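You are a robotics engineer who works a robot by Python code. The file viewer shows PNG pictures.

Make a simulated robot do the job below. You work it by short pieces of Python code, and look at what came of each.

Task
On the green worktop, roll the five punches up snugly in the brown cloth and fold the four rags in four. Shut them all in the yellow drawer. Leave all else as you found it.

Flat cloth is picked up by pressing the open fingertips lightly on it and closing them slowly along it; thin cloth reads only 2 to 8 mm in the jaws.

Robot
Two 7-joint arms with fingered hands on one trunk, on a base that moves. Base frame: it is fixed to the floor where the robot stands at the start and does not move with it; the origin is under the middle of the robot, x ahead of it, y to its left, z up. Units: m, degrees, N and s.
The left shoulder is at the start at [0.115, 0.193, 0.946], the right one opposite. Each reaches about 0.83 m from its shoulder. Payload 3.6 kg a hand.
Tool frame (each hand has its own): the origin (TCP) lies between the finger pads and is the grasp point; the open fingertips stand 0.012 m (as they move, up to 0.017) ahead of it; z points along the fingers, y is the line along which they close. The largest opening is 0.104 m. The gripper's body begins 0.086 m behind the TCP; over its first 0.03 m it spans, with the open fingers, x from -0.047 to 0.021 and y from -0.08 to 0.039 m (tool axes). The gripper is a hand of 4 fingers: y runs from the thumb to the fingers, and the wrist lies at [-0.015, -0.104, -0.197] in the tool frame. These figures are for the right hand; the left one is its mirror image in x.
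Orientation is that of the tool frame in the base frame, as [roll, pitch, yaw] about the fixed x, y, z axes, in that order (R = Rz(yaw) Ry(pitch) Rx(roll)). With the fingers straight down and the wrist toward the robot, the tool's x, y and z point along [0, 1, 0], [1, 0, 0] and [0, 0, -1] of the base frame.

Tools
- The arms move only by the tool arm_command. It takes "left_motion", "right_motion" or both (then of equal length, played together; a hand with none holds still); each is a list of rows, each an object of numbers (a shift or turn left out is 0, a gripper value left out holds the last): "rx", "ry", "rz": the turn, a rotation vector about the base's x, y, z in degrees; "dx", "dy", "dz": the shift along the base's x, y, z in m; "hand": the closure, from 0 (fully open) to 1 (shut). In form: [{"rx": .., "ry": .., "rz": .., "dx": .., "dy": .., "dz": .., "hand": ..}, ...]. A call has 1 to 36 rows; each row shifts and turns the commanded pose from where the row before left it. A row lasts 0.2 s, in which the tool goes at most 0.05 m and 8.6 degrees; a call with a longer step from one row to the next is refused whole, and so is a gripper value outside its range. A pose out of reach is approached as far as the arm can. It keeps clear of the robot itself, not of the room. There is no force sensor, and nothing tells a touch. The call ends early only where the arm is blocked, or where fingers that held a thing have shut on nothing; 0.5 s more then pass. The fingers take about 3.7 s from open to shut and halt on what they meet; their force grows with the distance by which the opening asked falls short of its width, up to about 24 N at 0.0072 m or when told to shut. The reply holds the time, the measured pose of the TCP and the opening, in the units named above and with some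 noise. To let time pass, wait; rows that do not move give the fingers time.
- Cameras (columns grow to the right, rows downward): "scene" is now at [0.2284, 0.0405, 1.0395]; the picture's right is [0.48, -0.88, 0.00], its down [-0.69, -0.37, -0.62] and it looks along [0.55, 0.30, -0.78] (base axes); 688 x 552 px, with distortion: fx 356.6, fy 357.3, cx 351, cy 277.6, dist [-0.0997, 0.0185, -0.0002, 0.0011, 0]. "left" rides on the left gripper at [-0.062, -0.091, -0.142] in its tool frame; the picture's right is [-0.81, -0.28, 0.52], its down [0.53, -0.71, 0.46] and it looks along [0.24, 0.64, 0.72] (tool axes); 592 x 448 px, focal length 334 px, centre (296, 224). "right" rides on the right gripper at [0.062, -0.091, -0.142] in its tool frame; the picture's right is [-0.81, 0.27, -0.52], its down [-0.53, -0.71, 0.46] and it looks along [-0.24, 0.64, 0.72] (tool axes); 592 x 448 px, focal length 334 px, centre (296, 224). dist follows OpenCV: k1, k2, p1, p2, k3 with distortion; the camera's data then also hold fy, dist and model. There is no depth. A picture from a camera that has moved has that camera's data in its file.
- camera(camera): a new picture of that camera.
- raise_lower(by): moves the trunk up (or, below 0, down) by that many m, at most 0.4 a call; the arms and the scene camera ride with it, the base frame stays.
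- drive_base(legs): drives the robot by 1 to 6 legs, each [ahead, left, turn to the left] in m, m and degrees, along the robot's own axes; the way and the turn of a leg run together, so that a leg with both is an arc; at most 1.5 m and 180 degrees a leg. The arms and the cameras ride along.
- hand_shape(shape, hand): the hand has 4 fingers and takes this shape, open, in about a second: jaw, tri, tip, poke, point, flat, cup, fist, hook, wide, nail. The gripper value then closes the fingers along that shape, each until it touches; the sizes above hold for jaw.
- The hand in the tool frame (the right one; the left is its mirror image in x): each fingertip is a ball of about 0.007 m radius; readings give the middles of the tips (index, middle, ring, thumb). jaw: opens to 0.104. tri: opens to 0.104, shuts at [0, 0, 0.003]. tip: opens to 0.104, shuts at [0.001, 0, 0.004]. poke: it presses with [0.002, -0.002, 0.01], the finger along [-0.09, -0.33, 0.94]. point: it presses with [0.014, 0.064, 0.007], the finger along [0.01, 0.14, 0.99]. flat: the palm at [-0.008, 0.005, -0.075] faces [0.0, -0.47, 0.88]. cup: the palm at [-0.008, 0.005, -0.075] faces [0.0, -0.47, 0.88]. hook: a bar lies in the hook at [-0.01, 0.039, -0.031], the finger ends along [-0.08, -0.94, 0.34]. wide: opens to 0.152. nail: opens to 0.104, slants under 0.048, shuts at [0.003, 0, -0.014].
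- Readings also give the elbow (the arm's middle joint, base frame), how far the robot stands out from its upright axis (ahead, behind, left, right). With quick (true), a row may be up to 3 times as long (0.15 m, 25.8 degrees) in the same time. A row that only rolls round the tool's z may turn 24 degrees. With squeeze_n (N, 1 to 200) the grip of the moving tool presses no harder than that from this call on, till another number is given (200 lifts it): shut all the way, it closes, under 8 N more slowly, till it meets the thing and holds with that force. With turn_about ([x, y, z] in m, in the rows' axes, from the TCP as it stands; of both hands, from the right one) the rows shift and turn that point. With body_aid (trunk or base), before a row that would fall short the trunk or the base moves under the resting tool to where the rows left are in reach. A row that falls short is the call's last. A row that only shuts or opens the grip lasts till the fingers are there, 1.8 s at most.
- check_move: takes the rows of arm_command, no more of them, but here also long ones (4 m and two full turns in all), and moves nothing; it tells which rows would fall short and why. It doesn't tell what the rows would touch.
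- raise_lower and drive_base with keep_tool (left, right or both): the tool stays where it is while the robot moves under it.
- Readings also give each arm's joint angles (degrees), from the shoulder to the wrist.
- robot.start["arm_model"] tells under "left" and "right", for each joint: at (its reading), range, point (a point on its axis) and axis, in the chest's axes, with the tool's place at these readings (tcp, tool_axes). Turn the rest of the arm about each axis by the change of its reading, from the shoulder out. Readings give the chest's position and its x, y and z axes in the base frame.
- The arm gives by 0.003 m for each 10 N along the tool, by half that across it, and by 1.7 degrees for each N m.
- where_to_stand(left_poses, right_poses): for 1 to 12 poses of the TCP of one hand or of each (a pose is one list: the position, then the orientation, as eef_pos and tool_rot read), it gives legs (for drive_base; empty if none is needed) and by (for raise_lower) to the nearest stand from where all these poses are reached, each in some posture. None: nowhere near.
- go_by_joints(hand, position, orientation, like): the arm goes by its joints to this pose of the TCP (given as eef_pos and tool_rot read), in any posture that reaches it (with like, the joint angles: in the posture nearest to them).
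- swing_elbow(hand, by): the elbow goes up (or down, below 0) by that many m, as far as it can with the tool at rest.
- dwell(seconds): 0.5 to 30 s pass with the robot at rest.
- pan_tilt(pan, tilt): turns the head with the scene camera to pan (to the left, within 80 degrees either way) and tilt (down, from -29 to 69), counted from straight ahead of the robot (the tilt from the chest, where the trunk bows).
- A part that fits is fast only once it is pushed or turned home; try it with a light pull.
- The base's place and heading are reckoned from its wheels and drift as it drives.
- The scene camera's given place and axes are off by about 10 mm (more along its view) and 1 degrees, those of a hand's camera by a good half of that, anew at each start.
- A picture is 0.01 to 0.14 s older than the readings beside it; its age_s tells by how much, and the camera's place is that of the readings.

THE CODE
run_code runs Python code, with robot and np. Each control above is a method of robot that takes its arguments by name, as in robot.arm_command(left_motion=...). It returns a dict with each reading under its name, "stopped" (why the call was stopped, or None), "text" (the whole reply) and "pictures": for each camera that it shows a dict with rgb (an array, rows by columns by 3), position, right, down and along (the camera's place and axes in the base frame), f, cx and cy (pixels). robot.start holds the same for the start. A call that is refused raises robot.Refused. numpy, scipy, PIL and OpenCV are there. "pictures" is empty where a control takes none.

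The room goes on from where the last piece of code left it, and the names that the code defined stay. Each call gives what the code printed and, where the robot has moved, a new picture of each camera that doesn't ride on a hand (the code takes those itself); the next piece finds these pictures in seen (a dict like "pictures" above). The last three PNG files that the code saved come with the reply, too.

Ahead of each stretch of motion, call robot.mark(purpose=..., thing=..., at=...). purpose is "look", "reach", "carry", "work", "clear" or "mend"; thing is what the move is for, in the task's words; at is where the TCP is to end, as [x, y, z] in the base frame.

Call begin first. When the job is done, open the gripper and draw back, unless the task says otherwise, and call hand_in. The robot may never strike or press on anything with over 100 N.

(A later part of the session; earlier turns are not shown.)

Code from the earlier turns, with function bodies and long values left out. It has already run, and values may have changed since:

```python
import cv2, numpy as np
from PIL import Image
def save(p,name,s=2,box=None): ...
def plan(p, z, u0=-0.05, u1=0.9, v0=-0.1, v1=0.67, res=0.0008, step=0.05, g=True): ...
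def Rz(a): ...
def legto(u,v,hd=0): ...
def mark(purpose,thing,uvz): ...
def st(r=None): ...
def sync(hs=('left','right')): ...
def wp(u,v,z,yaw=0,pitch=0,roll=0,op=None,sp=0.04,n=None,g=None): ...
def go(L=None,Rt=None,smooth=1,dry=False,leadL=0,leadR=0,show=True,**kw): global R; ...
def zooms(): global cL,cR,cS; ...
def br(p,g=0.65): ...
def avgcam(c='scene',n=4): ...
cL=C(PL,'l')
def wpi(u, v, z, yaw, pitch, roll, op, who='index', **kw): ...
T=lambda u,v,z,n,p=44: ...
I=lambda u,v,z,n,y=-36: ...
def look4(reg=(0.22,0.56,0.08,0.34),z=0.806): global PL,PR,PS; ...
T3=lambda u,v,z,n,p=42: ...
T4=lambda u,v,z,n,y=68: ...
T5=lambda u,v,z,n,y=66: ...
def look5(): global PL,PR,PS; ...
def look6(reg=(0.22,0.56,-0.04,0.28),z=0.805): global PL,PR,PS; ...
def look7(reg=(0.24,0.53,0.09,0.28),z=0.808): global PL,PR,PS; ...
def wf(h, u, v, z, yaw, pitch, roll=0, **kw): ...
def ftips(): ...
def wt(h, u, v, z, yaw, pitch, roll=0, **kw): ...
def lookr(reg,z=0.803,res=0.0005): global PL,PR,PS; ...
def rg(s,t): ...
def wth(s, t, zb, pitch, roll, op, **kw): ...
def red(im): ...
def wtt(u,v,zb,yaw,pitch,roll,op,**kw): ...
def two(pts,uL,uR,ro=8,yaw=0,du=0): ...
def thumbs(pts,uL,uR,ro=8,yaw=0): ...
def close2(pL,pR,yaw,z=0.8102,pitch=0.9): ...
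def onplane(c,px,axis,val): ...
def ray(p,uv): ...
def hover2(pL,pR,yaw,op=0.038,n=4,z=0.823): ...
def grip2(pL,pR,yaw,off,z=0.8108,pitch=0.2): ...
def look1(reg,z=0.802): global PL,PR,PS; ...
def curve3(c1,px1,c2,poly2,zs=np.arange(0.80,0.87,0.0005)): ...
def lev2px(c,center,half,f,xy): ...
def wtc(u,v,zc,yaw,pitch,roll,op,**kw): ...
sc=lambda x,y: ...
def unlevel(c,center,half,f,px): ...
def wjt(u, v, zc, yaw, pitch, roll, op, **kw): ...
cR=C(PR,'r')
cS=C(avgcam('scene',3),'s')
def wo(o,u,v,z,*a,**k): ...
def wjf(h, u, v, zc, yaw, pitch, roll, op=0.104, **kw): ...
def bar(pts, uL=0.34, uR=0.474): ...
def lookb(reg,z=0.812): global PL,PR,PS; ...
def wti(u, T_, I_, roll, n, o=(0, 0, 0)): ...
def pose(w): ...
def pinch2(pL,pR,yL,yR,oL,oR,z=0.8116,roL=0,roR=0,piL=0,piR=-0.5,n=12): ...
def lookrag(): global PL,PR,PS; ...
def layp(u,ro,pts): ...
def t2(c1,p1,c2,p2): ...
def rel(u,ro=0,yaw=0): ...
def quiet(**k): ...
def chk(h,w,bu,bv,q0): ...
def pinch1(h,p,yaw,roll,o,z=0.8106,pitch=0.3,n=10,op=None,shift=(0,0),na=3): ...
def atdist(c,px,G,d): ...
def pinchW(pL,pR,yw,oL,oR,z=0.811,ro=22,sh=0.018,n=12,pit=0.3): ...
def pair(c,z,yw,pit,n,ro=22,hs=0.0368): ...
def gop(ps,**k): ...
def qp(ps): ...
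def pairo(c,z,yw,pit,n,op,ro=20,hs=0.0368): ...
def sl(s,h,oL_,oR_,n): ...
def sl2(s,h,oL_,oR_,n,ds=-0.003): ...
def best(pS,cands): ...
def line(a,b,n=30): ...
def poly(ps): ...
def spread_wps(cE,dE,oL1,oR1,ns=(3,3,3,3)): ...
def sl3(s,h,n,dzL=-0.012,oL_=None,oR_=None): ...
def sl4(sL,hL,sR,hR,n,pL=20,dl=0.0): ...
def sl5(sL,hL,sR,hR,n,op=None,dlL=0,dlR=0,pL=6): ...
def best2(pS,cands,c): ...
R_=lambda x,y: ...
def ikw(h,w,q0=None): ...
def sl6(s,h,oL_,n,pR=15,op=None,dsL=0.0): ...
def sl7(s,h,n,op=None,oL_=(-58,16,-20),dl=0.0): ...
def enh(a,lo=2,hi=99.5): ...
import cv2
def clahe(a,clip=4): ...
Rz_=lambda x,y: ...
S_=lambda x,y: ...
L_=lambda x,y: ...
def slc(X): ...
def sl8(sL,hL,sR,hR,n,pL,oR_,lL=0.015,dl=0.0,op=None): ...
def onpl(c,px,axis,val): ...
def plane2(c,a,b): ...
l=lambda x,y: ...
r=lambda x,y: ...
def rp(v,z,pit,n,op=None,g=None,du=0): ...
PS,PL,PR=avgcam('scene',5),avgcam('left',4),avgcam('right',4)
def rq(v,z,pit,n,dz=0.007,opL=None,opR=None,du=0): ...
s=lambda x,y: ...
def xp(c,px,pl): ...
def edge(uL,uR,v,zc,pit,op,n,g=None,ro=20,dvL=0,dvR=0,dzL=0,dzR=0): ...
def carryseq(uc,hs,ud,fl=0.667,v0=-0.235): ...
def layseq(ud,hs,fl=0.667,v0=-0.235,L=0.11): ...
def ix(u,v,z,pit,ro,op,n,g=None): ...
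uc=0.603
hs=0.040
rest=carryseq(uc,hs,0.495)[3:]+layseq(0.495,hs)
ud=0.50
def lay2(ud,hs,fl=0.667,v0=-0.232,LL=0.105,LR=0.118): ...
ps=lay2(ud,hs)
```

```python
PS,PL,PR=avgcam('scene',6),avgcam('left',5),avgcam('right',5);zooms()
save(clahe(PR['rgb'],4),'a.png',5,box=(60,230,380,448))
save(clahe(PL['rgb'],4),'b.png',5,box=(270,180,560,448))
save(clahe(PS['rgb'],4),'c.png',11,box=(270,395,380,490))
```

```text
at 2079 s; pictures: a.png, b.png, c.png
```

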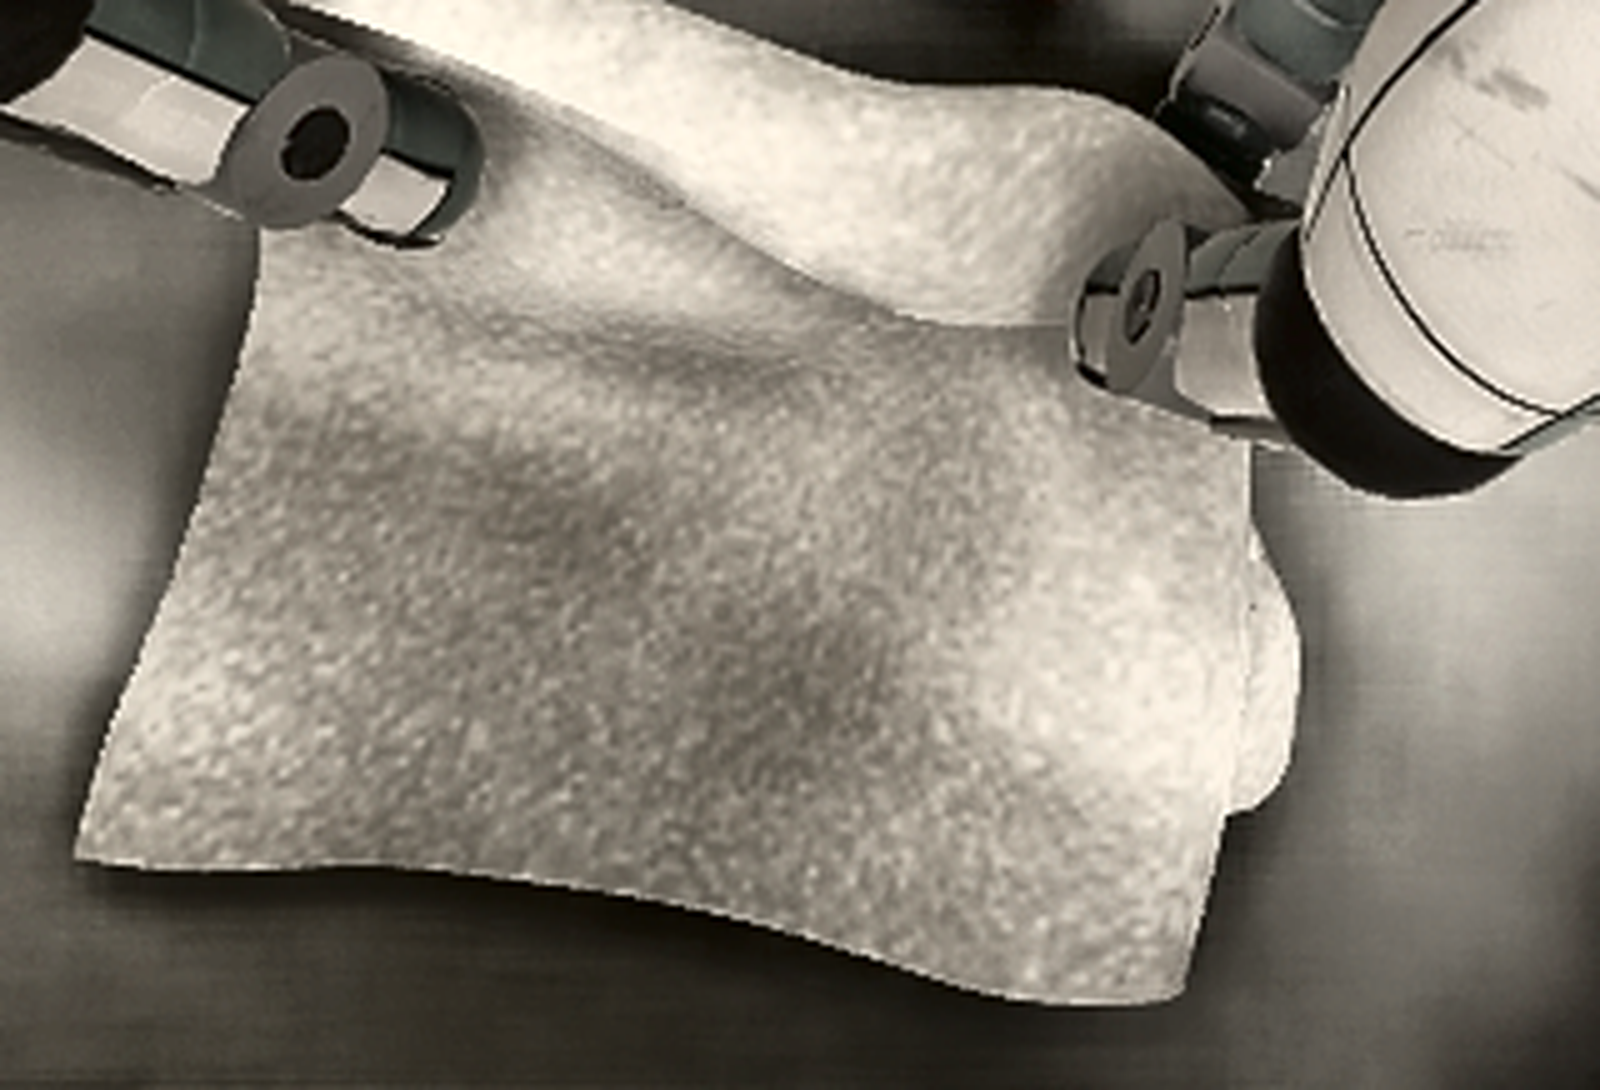

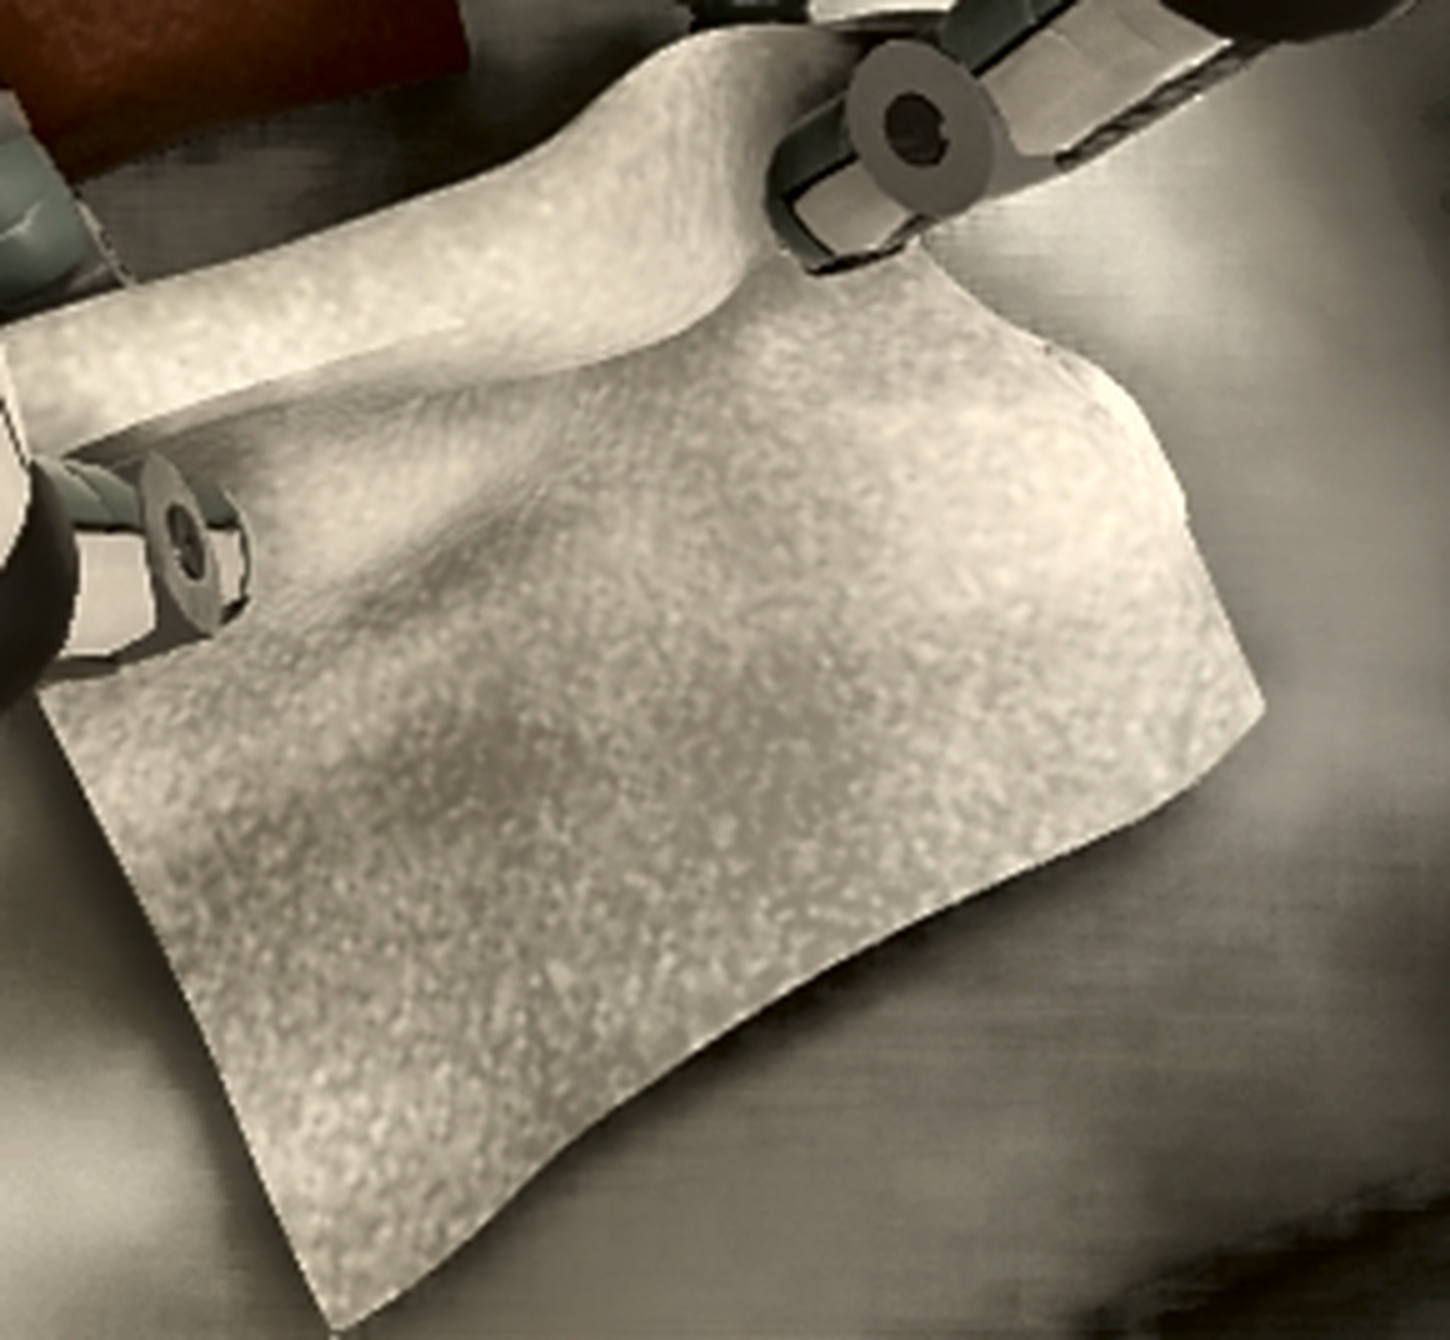

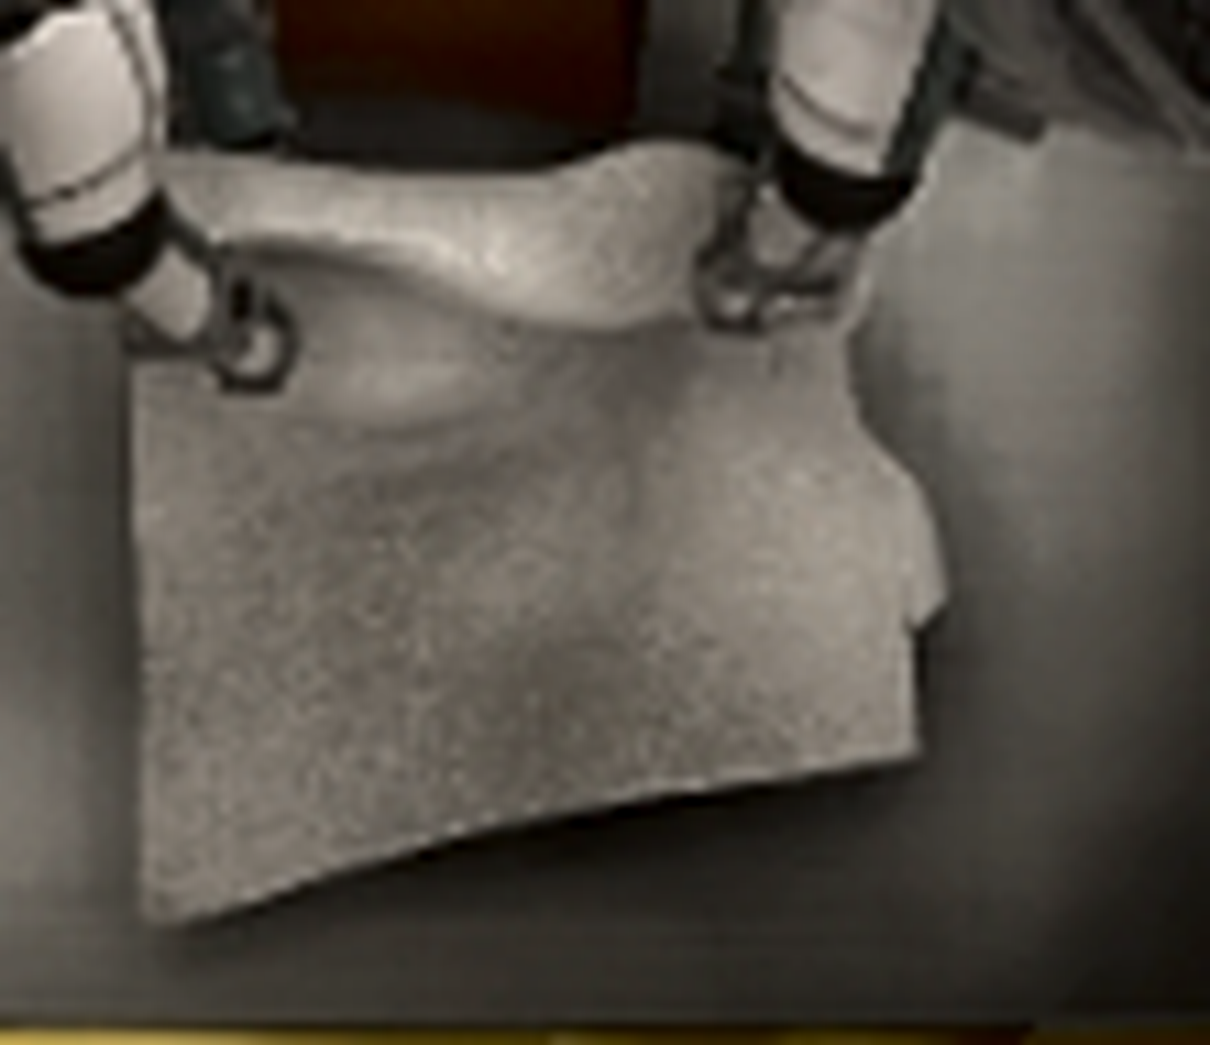

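```python
r=lambda x,y:(60+x/5-0.4,230+y/5-0.4)
l=lambda x,y:(270+x/5-0.4,180+y/5-0.4)
s=lambda x,y:(270+x/11-0.45,395+y/11-0.45)
print('left corner',t2(cL,l(335,1330),cR,r(78,858)),t2(cS,s(150,925),cR,r(78,858)))
print('right corner',t2(cL,l(1263,708),cR,r(1183,993)),t2(cS,s(918,752),cL,l(1263,708)))
print('bulge end',t2(cL,l(1186,520),cR,r(1290,770)),t2(cS,s(945,595),cR,r(1290,770)))
print('bulge start',t2(cL,l(1050,347),cR,r(1250,525)),t2(cS,s(860,430),cR,r(1250,525)))
# hem and side edge heights by epipolar search
hemL=poly([l(335,1330),l(480,1230),l(600,1120),l(830,968),l(1000,878),l(1150,815),l(1263,708)]) if 0 else None
```

```text
left corner (array([ 0.447, -0.226,  0.661]), 0.0005) (array([ 0.448, -0.225,  0.663]), 0.0001)
right corner (array([ 0.569, -0.199,  0.667]), 0.0006) (array([ 0.566, -0.198,  0.672]), 0.0003)
bulge end (array([ 0.575, -0.176,  0.66 ]), 0.0045) (array([ 0.572, -0.173,  0.668]), 0.0024)
bulge start (array([ 0.558, -0.152,  0.684]), 0.006) (array([ 0.558, -0.149,  0.675]), 0.0025)
at 2079 s; pictures: none, as the robot has not moved
```

```python
def release(uL,uR,vL,vR,z,pit=-24,up=0.86):
    # by the forefinger's centre: lower, open with the forefinger at rest, slide it out ahead and up
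    o=[]
    for dv,dz,op,p,n in [(0.003,-0.006,None,pit-2,2),(0.005,-0.006,0.026,pit-2,6),(0.016,0.004,0.032,pit,2),(0.026,0.026,0.034,pit+4,2),(0.02,0.07,0.036,pit+14,2)]:
        ws=[]
        for u,v,ro in ((uL,vL,20),(uR,vR,-20)):
            w=wpi(u,v+dv,z+dz,0,p,ro,0.002 if op is None else op,n=n)
            if op is None: w['g']=1
            ws.append(w)
        o.append(tuple(ws))
    return o
mark('clear','white rag',(0.46,-0.13,0.78))
ps=release(0.4615,0.5385,-0.129,-0.118,0.691)
gop(ps,smooth=0,squeeze_n=7);ftips()
lookr((0.34,0.70,-0.30,-0.02),z=0.67)
save(br(PS)['rgb'],'b.png',3,box=(100,330,480,552))
```

```text
left uvz [ 0.4598 -0.1333  0.7684] ypr [ 0.  -9.9 20.1] open 0.0345 tip q [ 56.  50. -80. 113.  20. -50.  87.] elb [ 0.14 -0.33  1.06]
right uvz [ 0.5401 -0.122   0.7692] ypr [  0.1  -9.9 -19.9] open 0.0348 tip q [ 30.  20. -45. 107.  11. -68.  58.] elb [ 0.83 -0.39  0.95]
t 2082.2 base [ 0.5502 -0.5104] -0.0 chest [ 0.5497 -0.4815  1.2489]
 err left [-0.5 -0.2 -0.2] tips z [0.7536 0.8026 0.8056 0.7635]
 err right [0.4 0.1 0.6] tips z [0.7542 0.8038 0.8062 0.7644]
left [[0.4618, -0.1107, 0.7606], [0.437, -0.1307, 0.8096], [0.4177, -0.1327, 0.8126], [0.4603, -0.1597, 0.7705]]
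right [[0.5387, -0.0977, 0.7612], [0.5653, -0.1187, 0.8108], [0.5822, -0.1209, 0.8132], [0.5391, -0.1464, 0.7714]]
at 2082 s; pictures: scene, a.png, c.png, b.png
```

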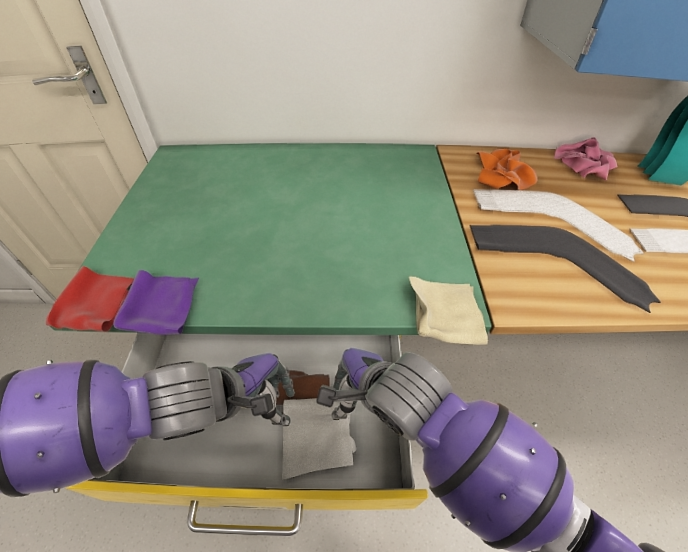

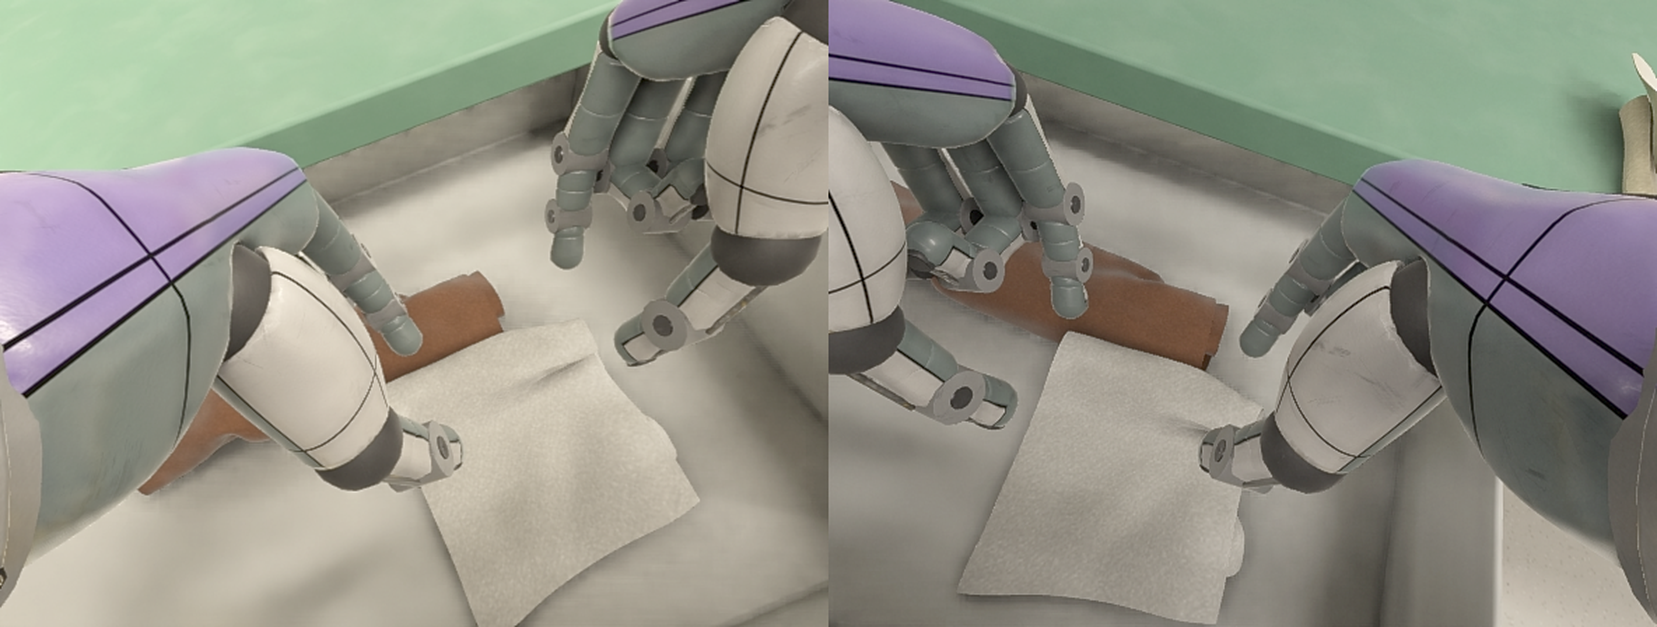

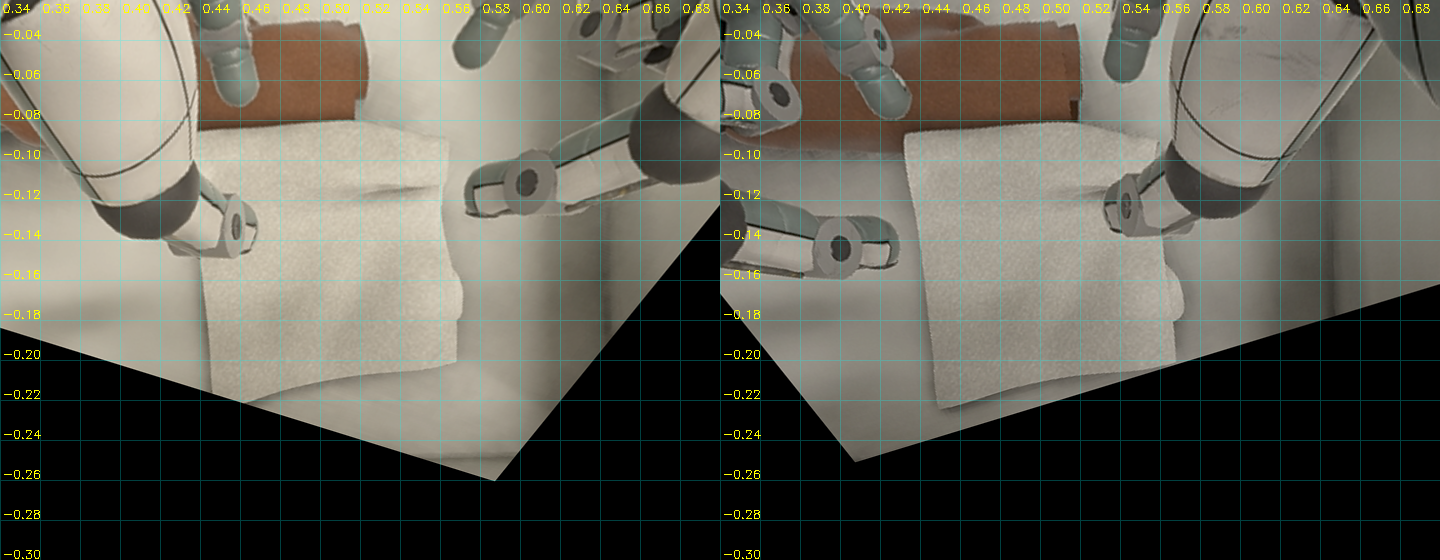

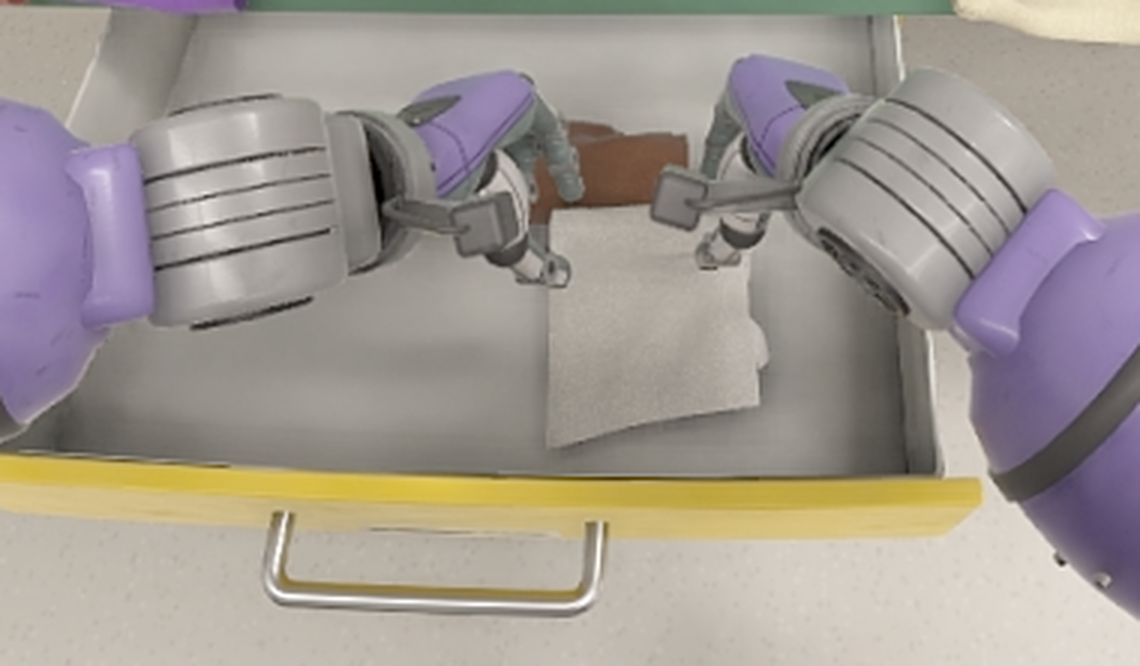

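```python
from scipy.ndimage import gaussian_filter,median_filter
def hmap(reg,zs,res=0.0006,sig=6,cams=None):
    cams=cams or (cL,cR);best=None
    S=[]
    for z in zs:
        ims=[]
        for c in cams:
            g=plan(c,z,*reg,res=res,g=False).astype(np.float32).mean(2)
            ims.append(gaussian_filter(g,0.8)-gaussian_filter(g,3.5))
        a,b=ims
        S.append(gaussian_filter(a*b,sig)/np.sqrt(gaussian_filter(a*a,sig)*gaussian_filter(b*b,sig)+1e-4))
    S=np.array(S);return np.array(zs)[S.argmax(0)],S.max(0)
def showh(H,Q,reg,z0,z1,res=0.0006,name='a.png',thr=0.45,sc=3):
    im=cv2.applyColorMap(np.clip((H-z0)/(z1-z0)*255,0,255).astype(np.uint8),cv2.COLORMAP_TURBO)[:,:,::-1].copy();im[Q<thr]=40
    im=cv2.resize(im,None,fx=sc,fy=sc,interpolation=cv2.INTER_NEAREST)
    for u in np.arange(np.ceil(reg[0]/0.02),reg[1]/0.02)*0.02:
        for v in np.arange(np.ceil(reg[2]/0.02),reg[3]/0.02)*0.02:
            c,r_=int((u-reg[0])/res),int((reg[3]-v)/res)
            if r_<H.shape[0] and c<H.shape[1] and Q[r_,c]>=thr: cv2.putText(im,'%d'%round(H[r_,c]*1000),(c*sc-14,r_*sc+4),0,0.45,(255,255,255),1)
            if v<reg[2]+0.02: cv2.putText(im,'%.2f'%u,(c*sc-14,im.shape[0]-4),0,0.45,(255,255,0),1)
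            if u<reg[0]+0.02: cv2.putText(im,'%.2f'%v,(0,r_*sc-8),0,0.45,(255,255,0),1)
    Image.fromarray(im).save(name)
PL,PR=avgcam('left',10),avgcam('right',10);zooms()
reg=(0.41,0.61,-0.25,-0.06)
H,Q=hmap(reg,np.arange(0.652,0.71,0.001))
showh(H,Q,reg,0.655,0.70)
```

```text
at 2082 s; pictures: a.png
```

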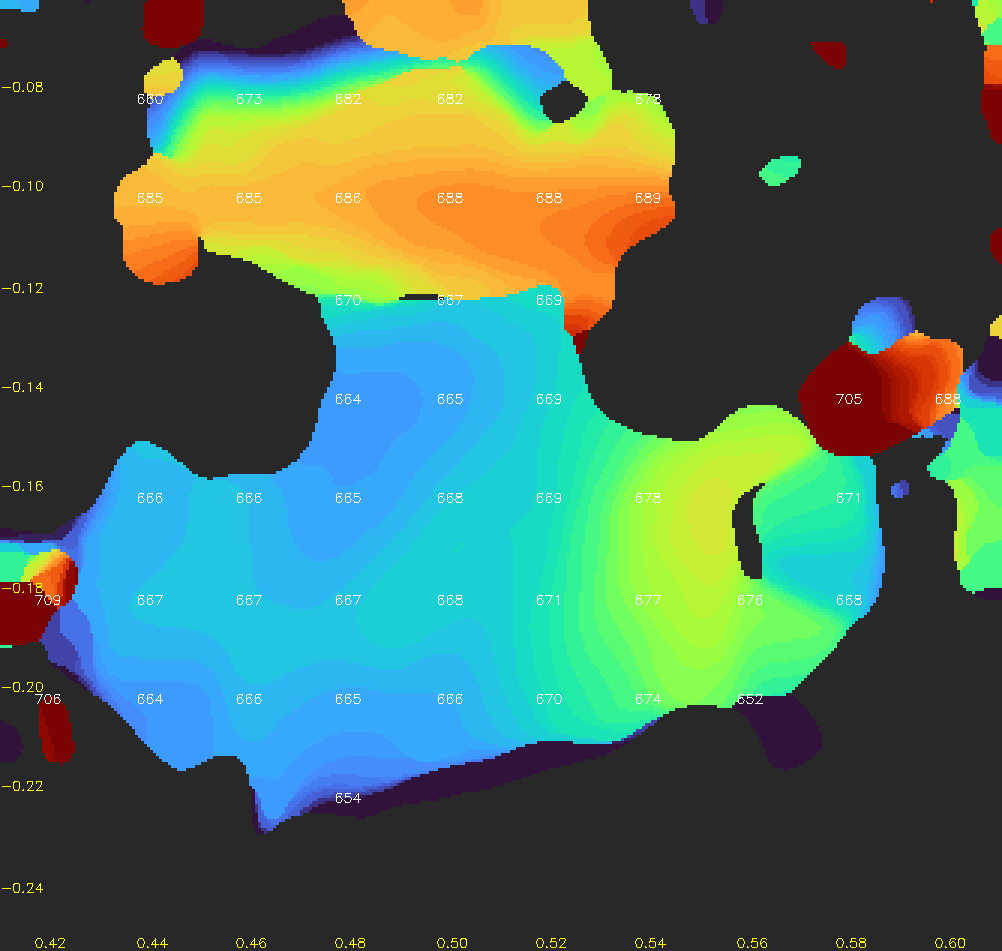

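```python
FL=0.659
mark('reach','cream rag',(0.698,-0.04,0.805))
ps=[pairo((0.53,-0.135),0.815,0,8,3,0.044,20,0.039),pairo((0.598,-0.125),0.825,0,34,4,0.052,20,0.038)]
gop(ps,squeeze_n=7,show=False)
R=robot.drive_base(legs=[legto(0.688,-0.512)]);sync();st()
lookr((0.58,0.86,-0.10,0.16),z=0.808)
save(br(PS)['rgb'],'b.png',3,box=(60,250,440,520))
```

```text
left uvz [ 0.6987 -0.1264  0.8251] ypr [-0.1 33.9 19.8] open 0.0502 tip q [ 38.  35. -81. 113. -53. -62. 107.] elb [ 0.34 -0.38  0.98]
right uvz [ 0.775  -0.1264  0.8256] ypr [  0.2  33.9 -19.9] open 0.051 tip q [ -2.  28. -27. 118. -44. -22.  77.] elb [ 1.02 -0.55  0.97]
t 2086.2 base [ 0.6873 -0.5146] -0.0 chest [ 0.6888 -0.4834  1.2494]
at 2086 s; pictures: scene, a.png, c.png, b.png
```

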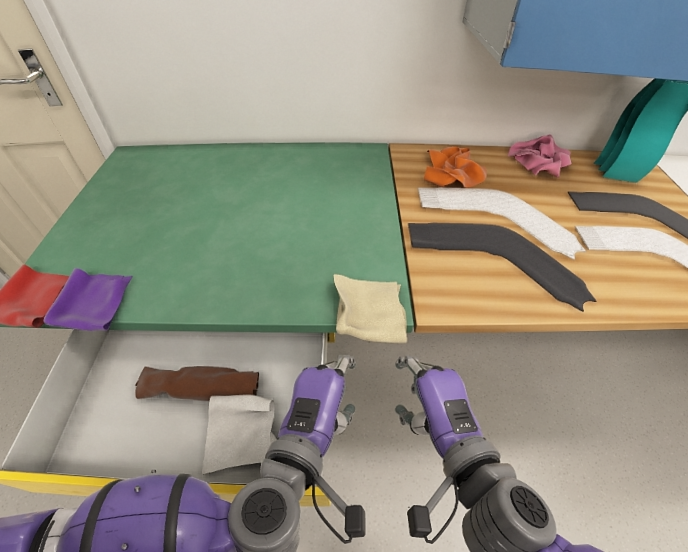

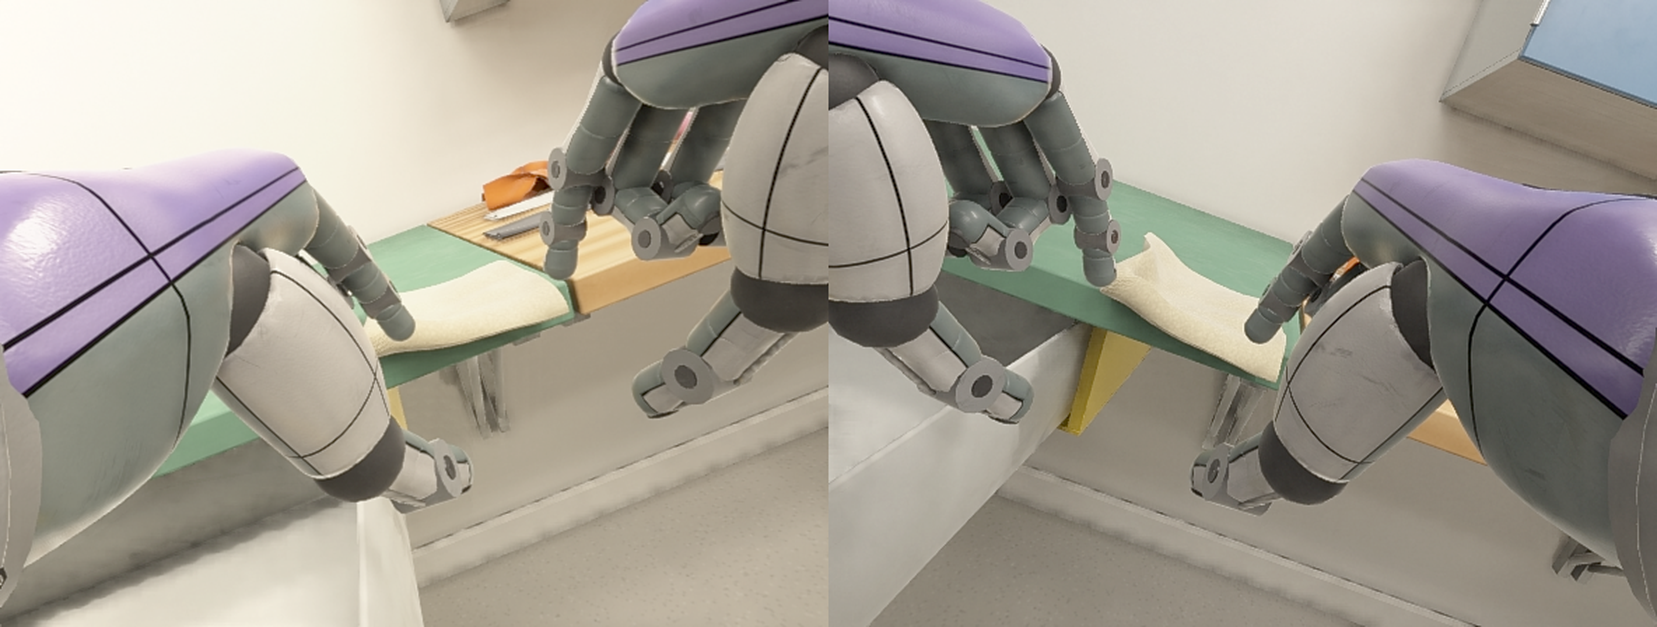

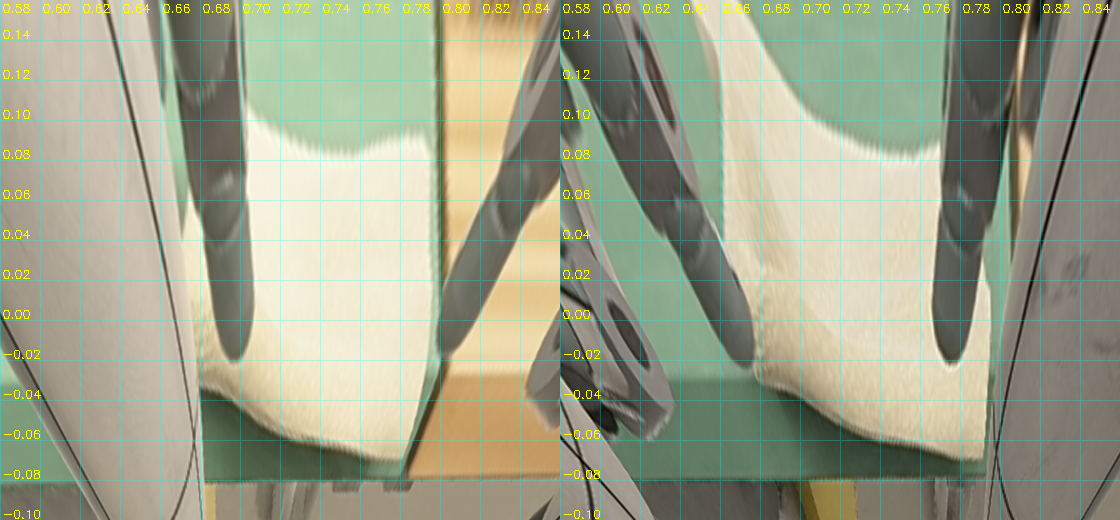

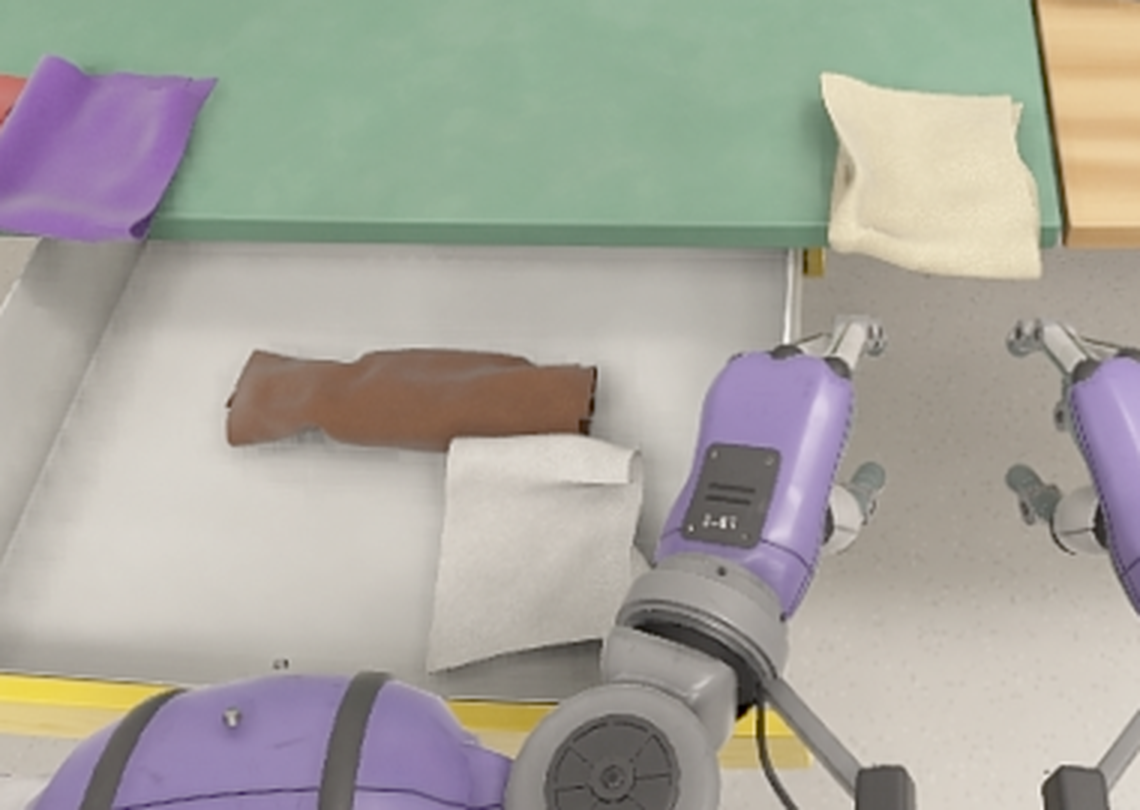

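```python
PS=avgcam('scene',10);zooms()
save(clahe(PS['rgb'],4),'a.png',12,box=(195,360,295,480))
save(plan(br(cS),0.808,0.62,0.84,-0.08,0.14,res=0.0003,step=0.02),'b.png',1.2)
```

```text
at 2086 s; pictures: a.png, b.png
```

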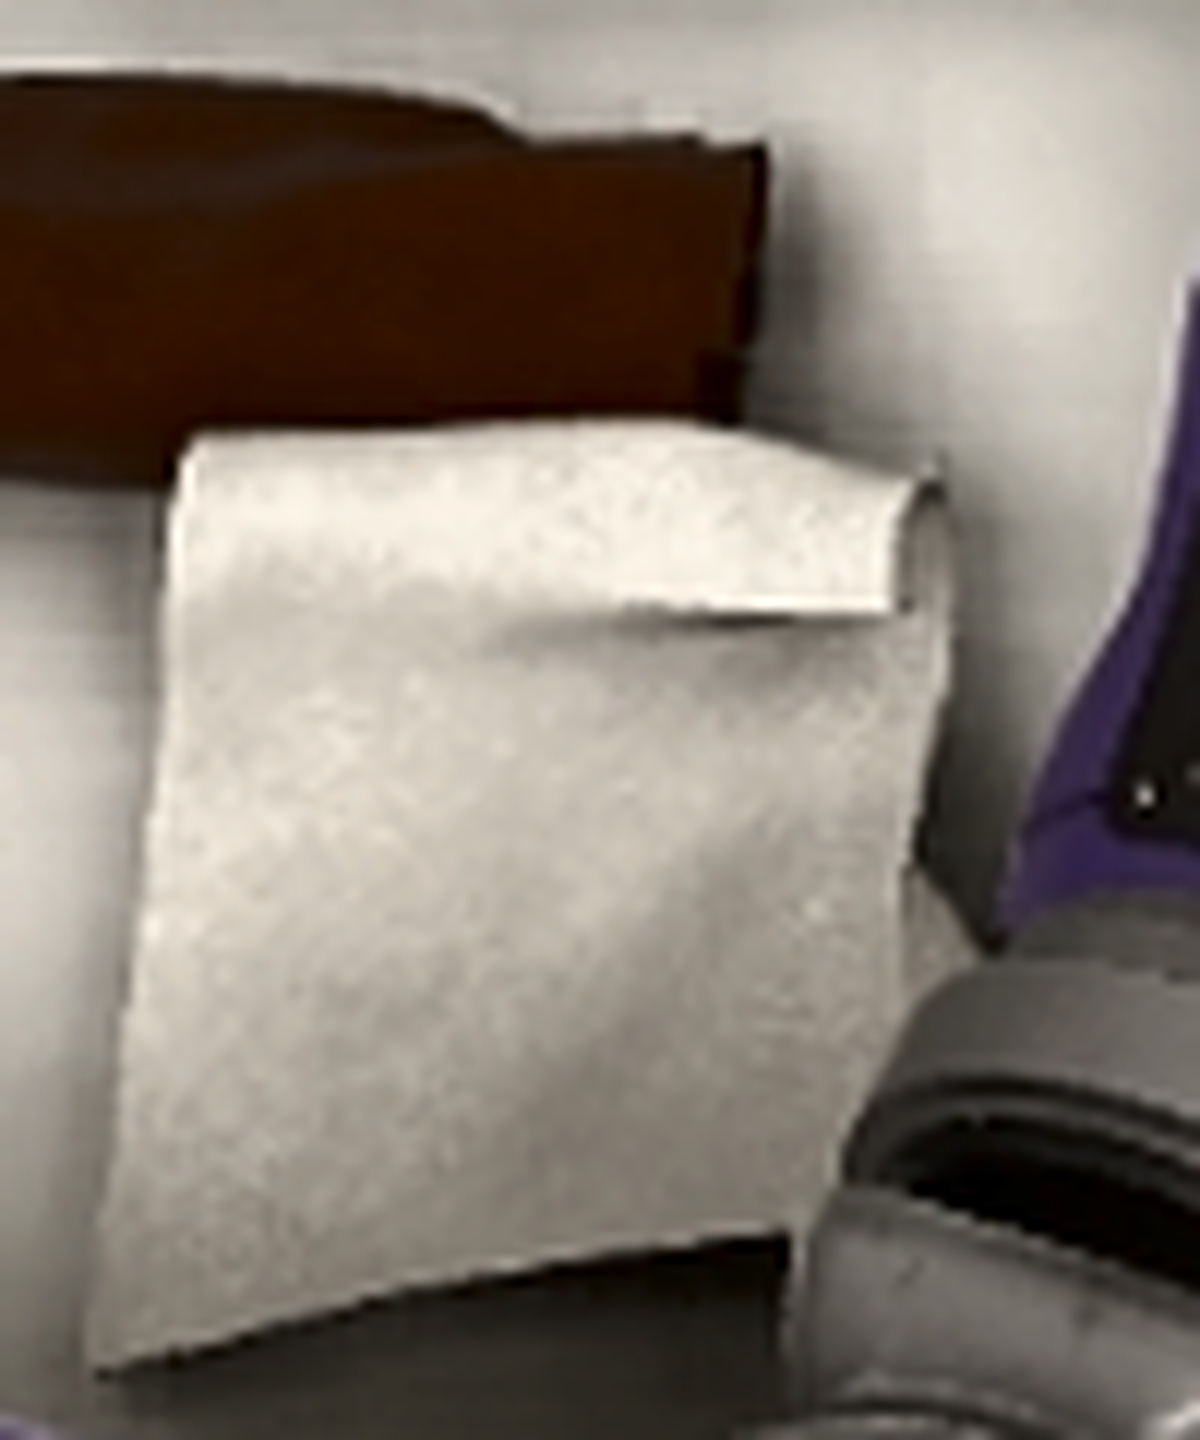

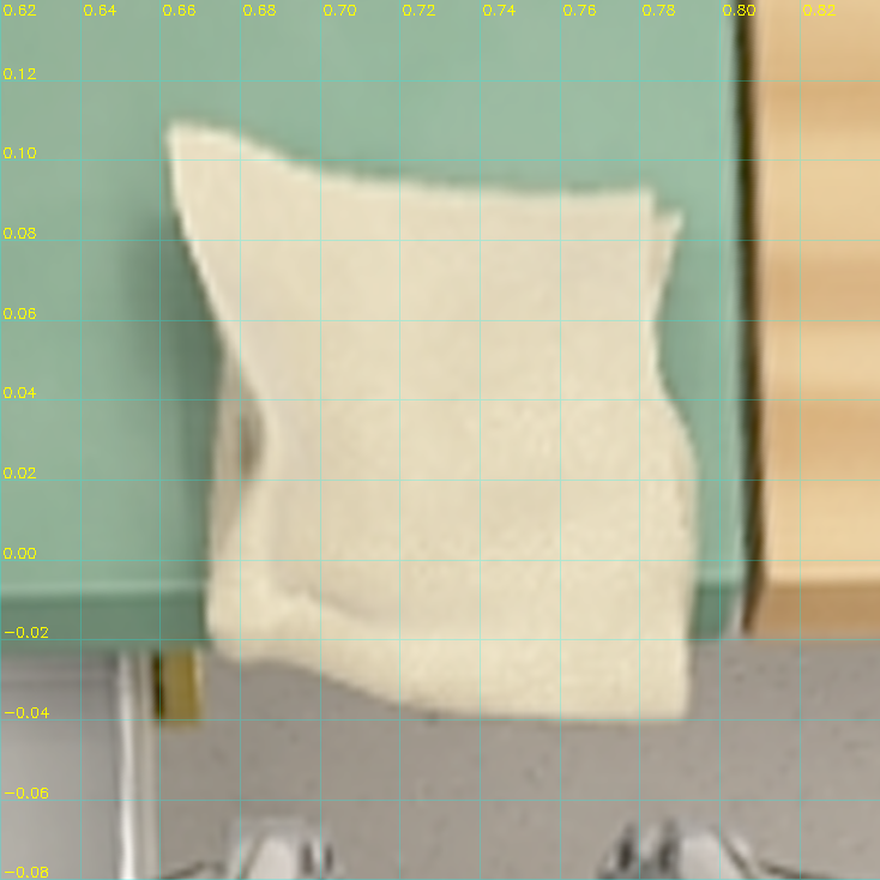

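```python
print(onpl(cS,(195+900/12,360+612/12),2,0.686),onpl(cS,(195+650/12,360+606/12),2,0.686),onpl(cS,(195+930/12,360+480/12),2,0.68))
um=0.546
mark('mend','white rag',(um,-0.14,0.682))
L=[wp(0.62,-0.135,0.835,0,20,14,op=0.03,n=4),wp(0.555,-0.14,0.77,0,10,9,op=0.012,n=4),wtc(um,-0.150,0.70,0,8,8,0.006,n=3),wtc(um,-0.150,0.6765,0,8,8,0.006,n=2)]
print(quiet(L=L+[wtc(um,-0.150,0.6765,0,14,8,0.06,n=10)]))
go(L=L,squeeze_n=7);ftips()
lookr((0.40,0.66,-0.26,-0.02),z=0.68,res=0.0004)
```

```text
[ 0.5533 -0.118   0.686 ] [ 0.5149 -0.1186  0.686 ] [ 0.5536 -0.0949  0.68  ]
(True, 'rows 23 in reach\n')
left uvz [ 0.5471 -0.1409  0.6818] ypr [-0.3  8.   7.9] open 0.0072 tip q [ 40.  46. -80. 100. -24. -47. 102.] elb [ 0.29 -0.38  1.02]
right uvz [ 0.7758 -0.1265  0.8253] ypr [  0.2  33.9 -19.9] open 0.051 tip q [ -2.  28. -27. 118. -44. -22.  77.] elb [ 1.02 -0.55  0.97]
t 2089.2 base [ 0.6877 -0.5146] -0.0 chest [ 0.6899 -0.4834  1.2492]
 err left [ 1.6 -0.3  0.5] tips z [0.6725 0.7188 0.7239 0.6696]
left [[0.5486, -0.1312, 0.6795], [0.5316, -0.1516, 0.7258], [0.5144, -0.1551, 0.7309], [0.548, -0.1499, 0.6766]]
right [[0.7748, -0.0975, 0.8399], [0.801, -0.1528, 0.8576], [0.8179, -0.156, 0.8578], [0.7749, -0.1526, 0.8046]]
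at 2089 s; pictures: scene, a.png, b.png, c.png
```

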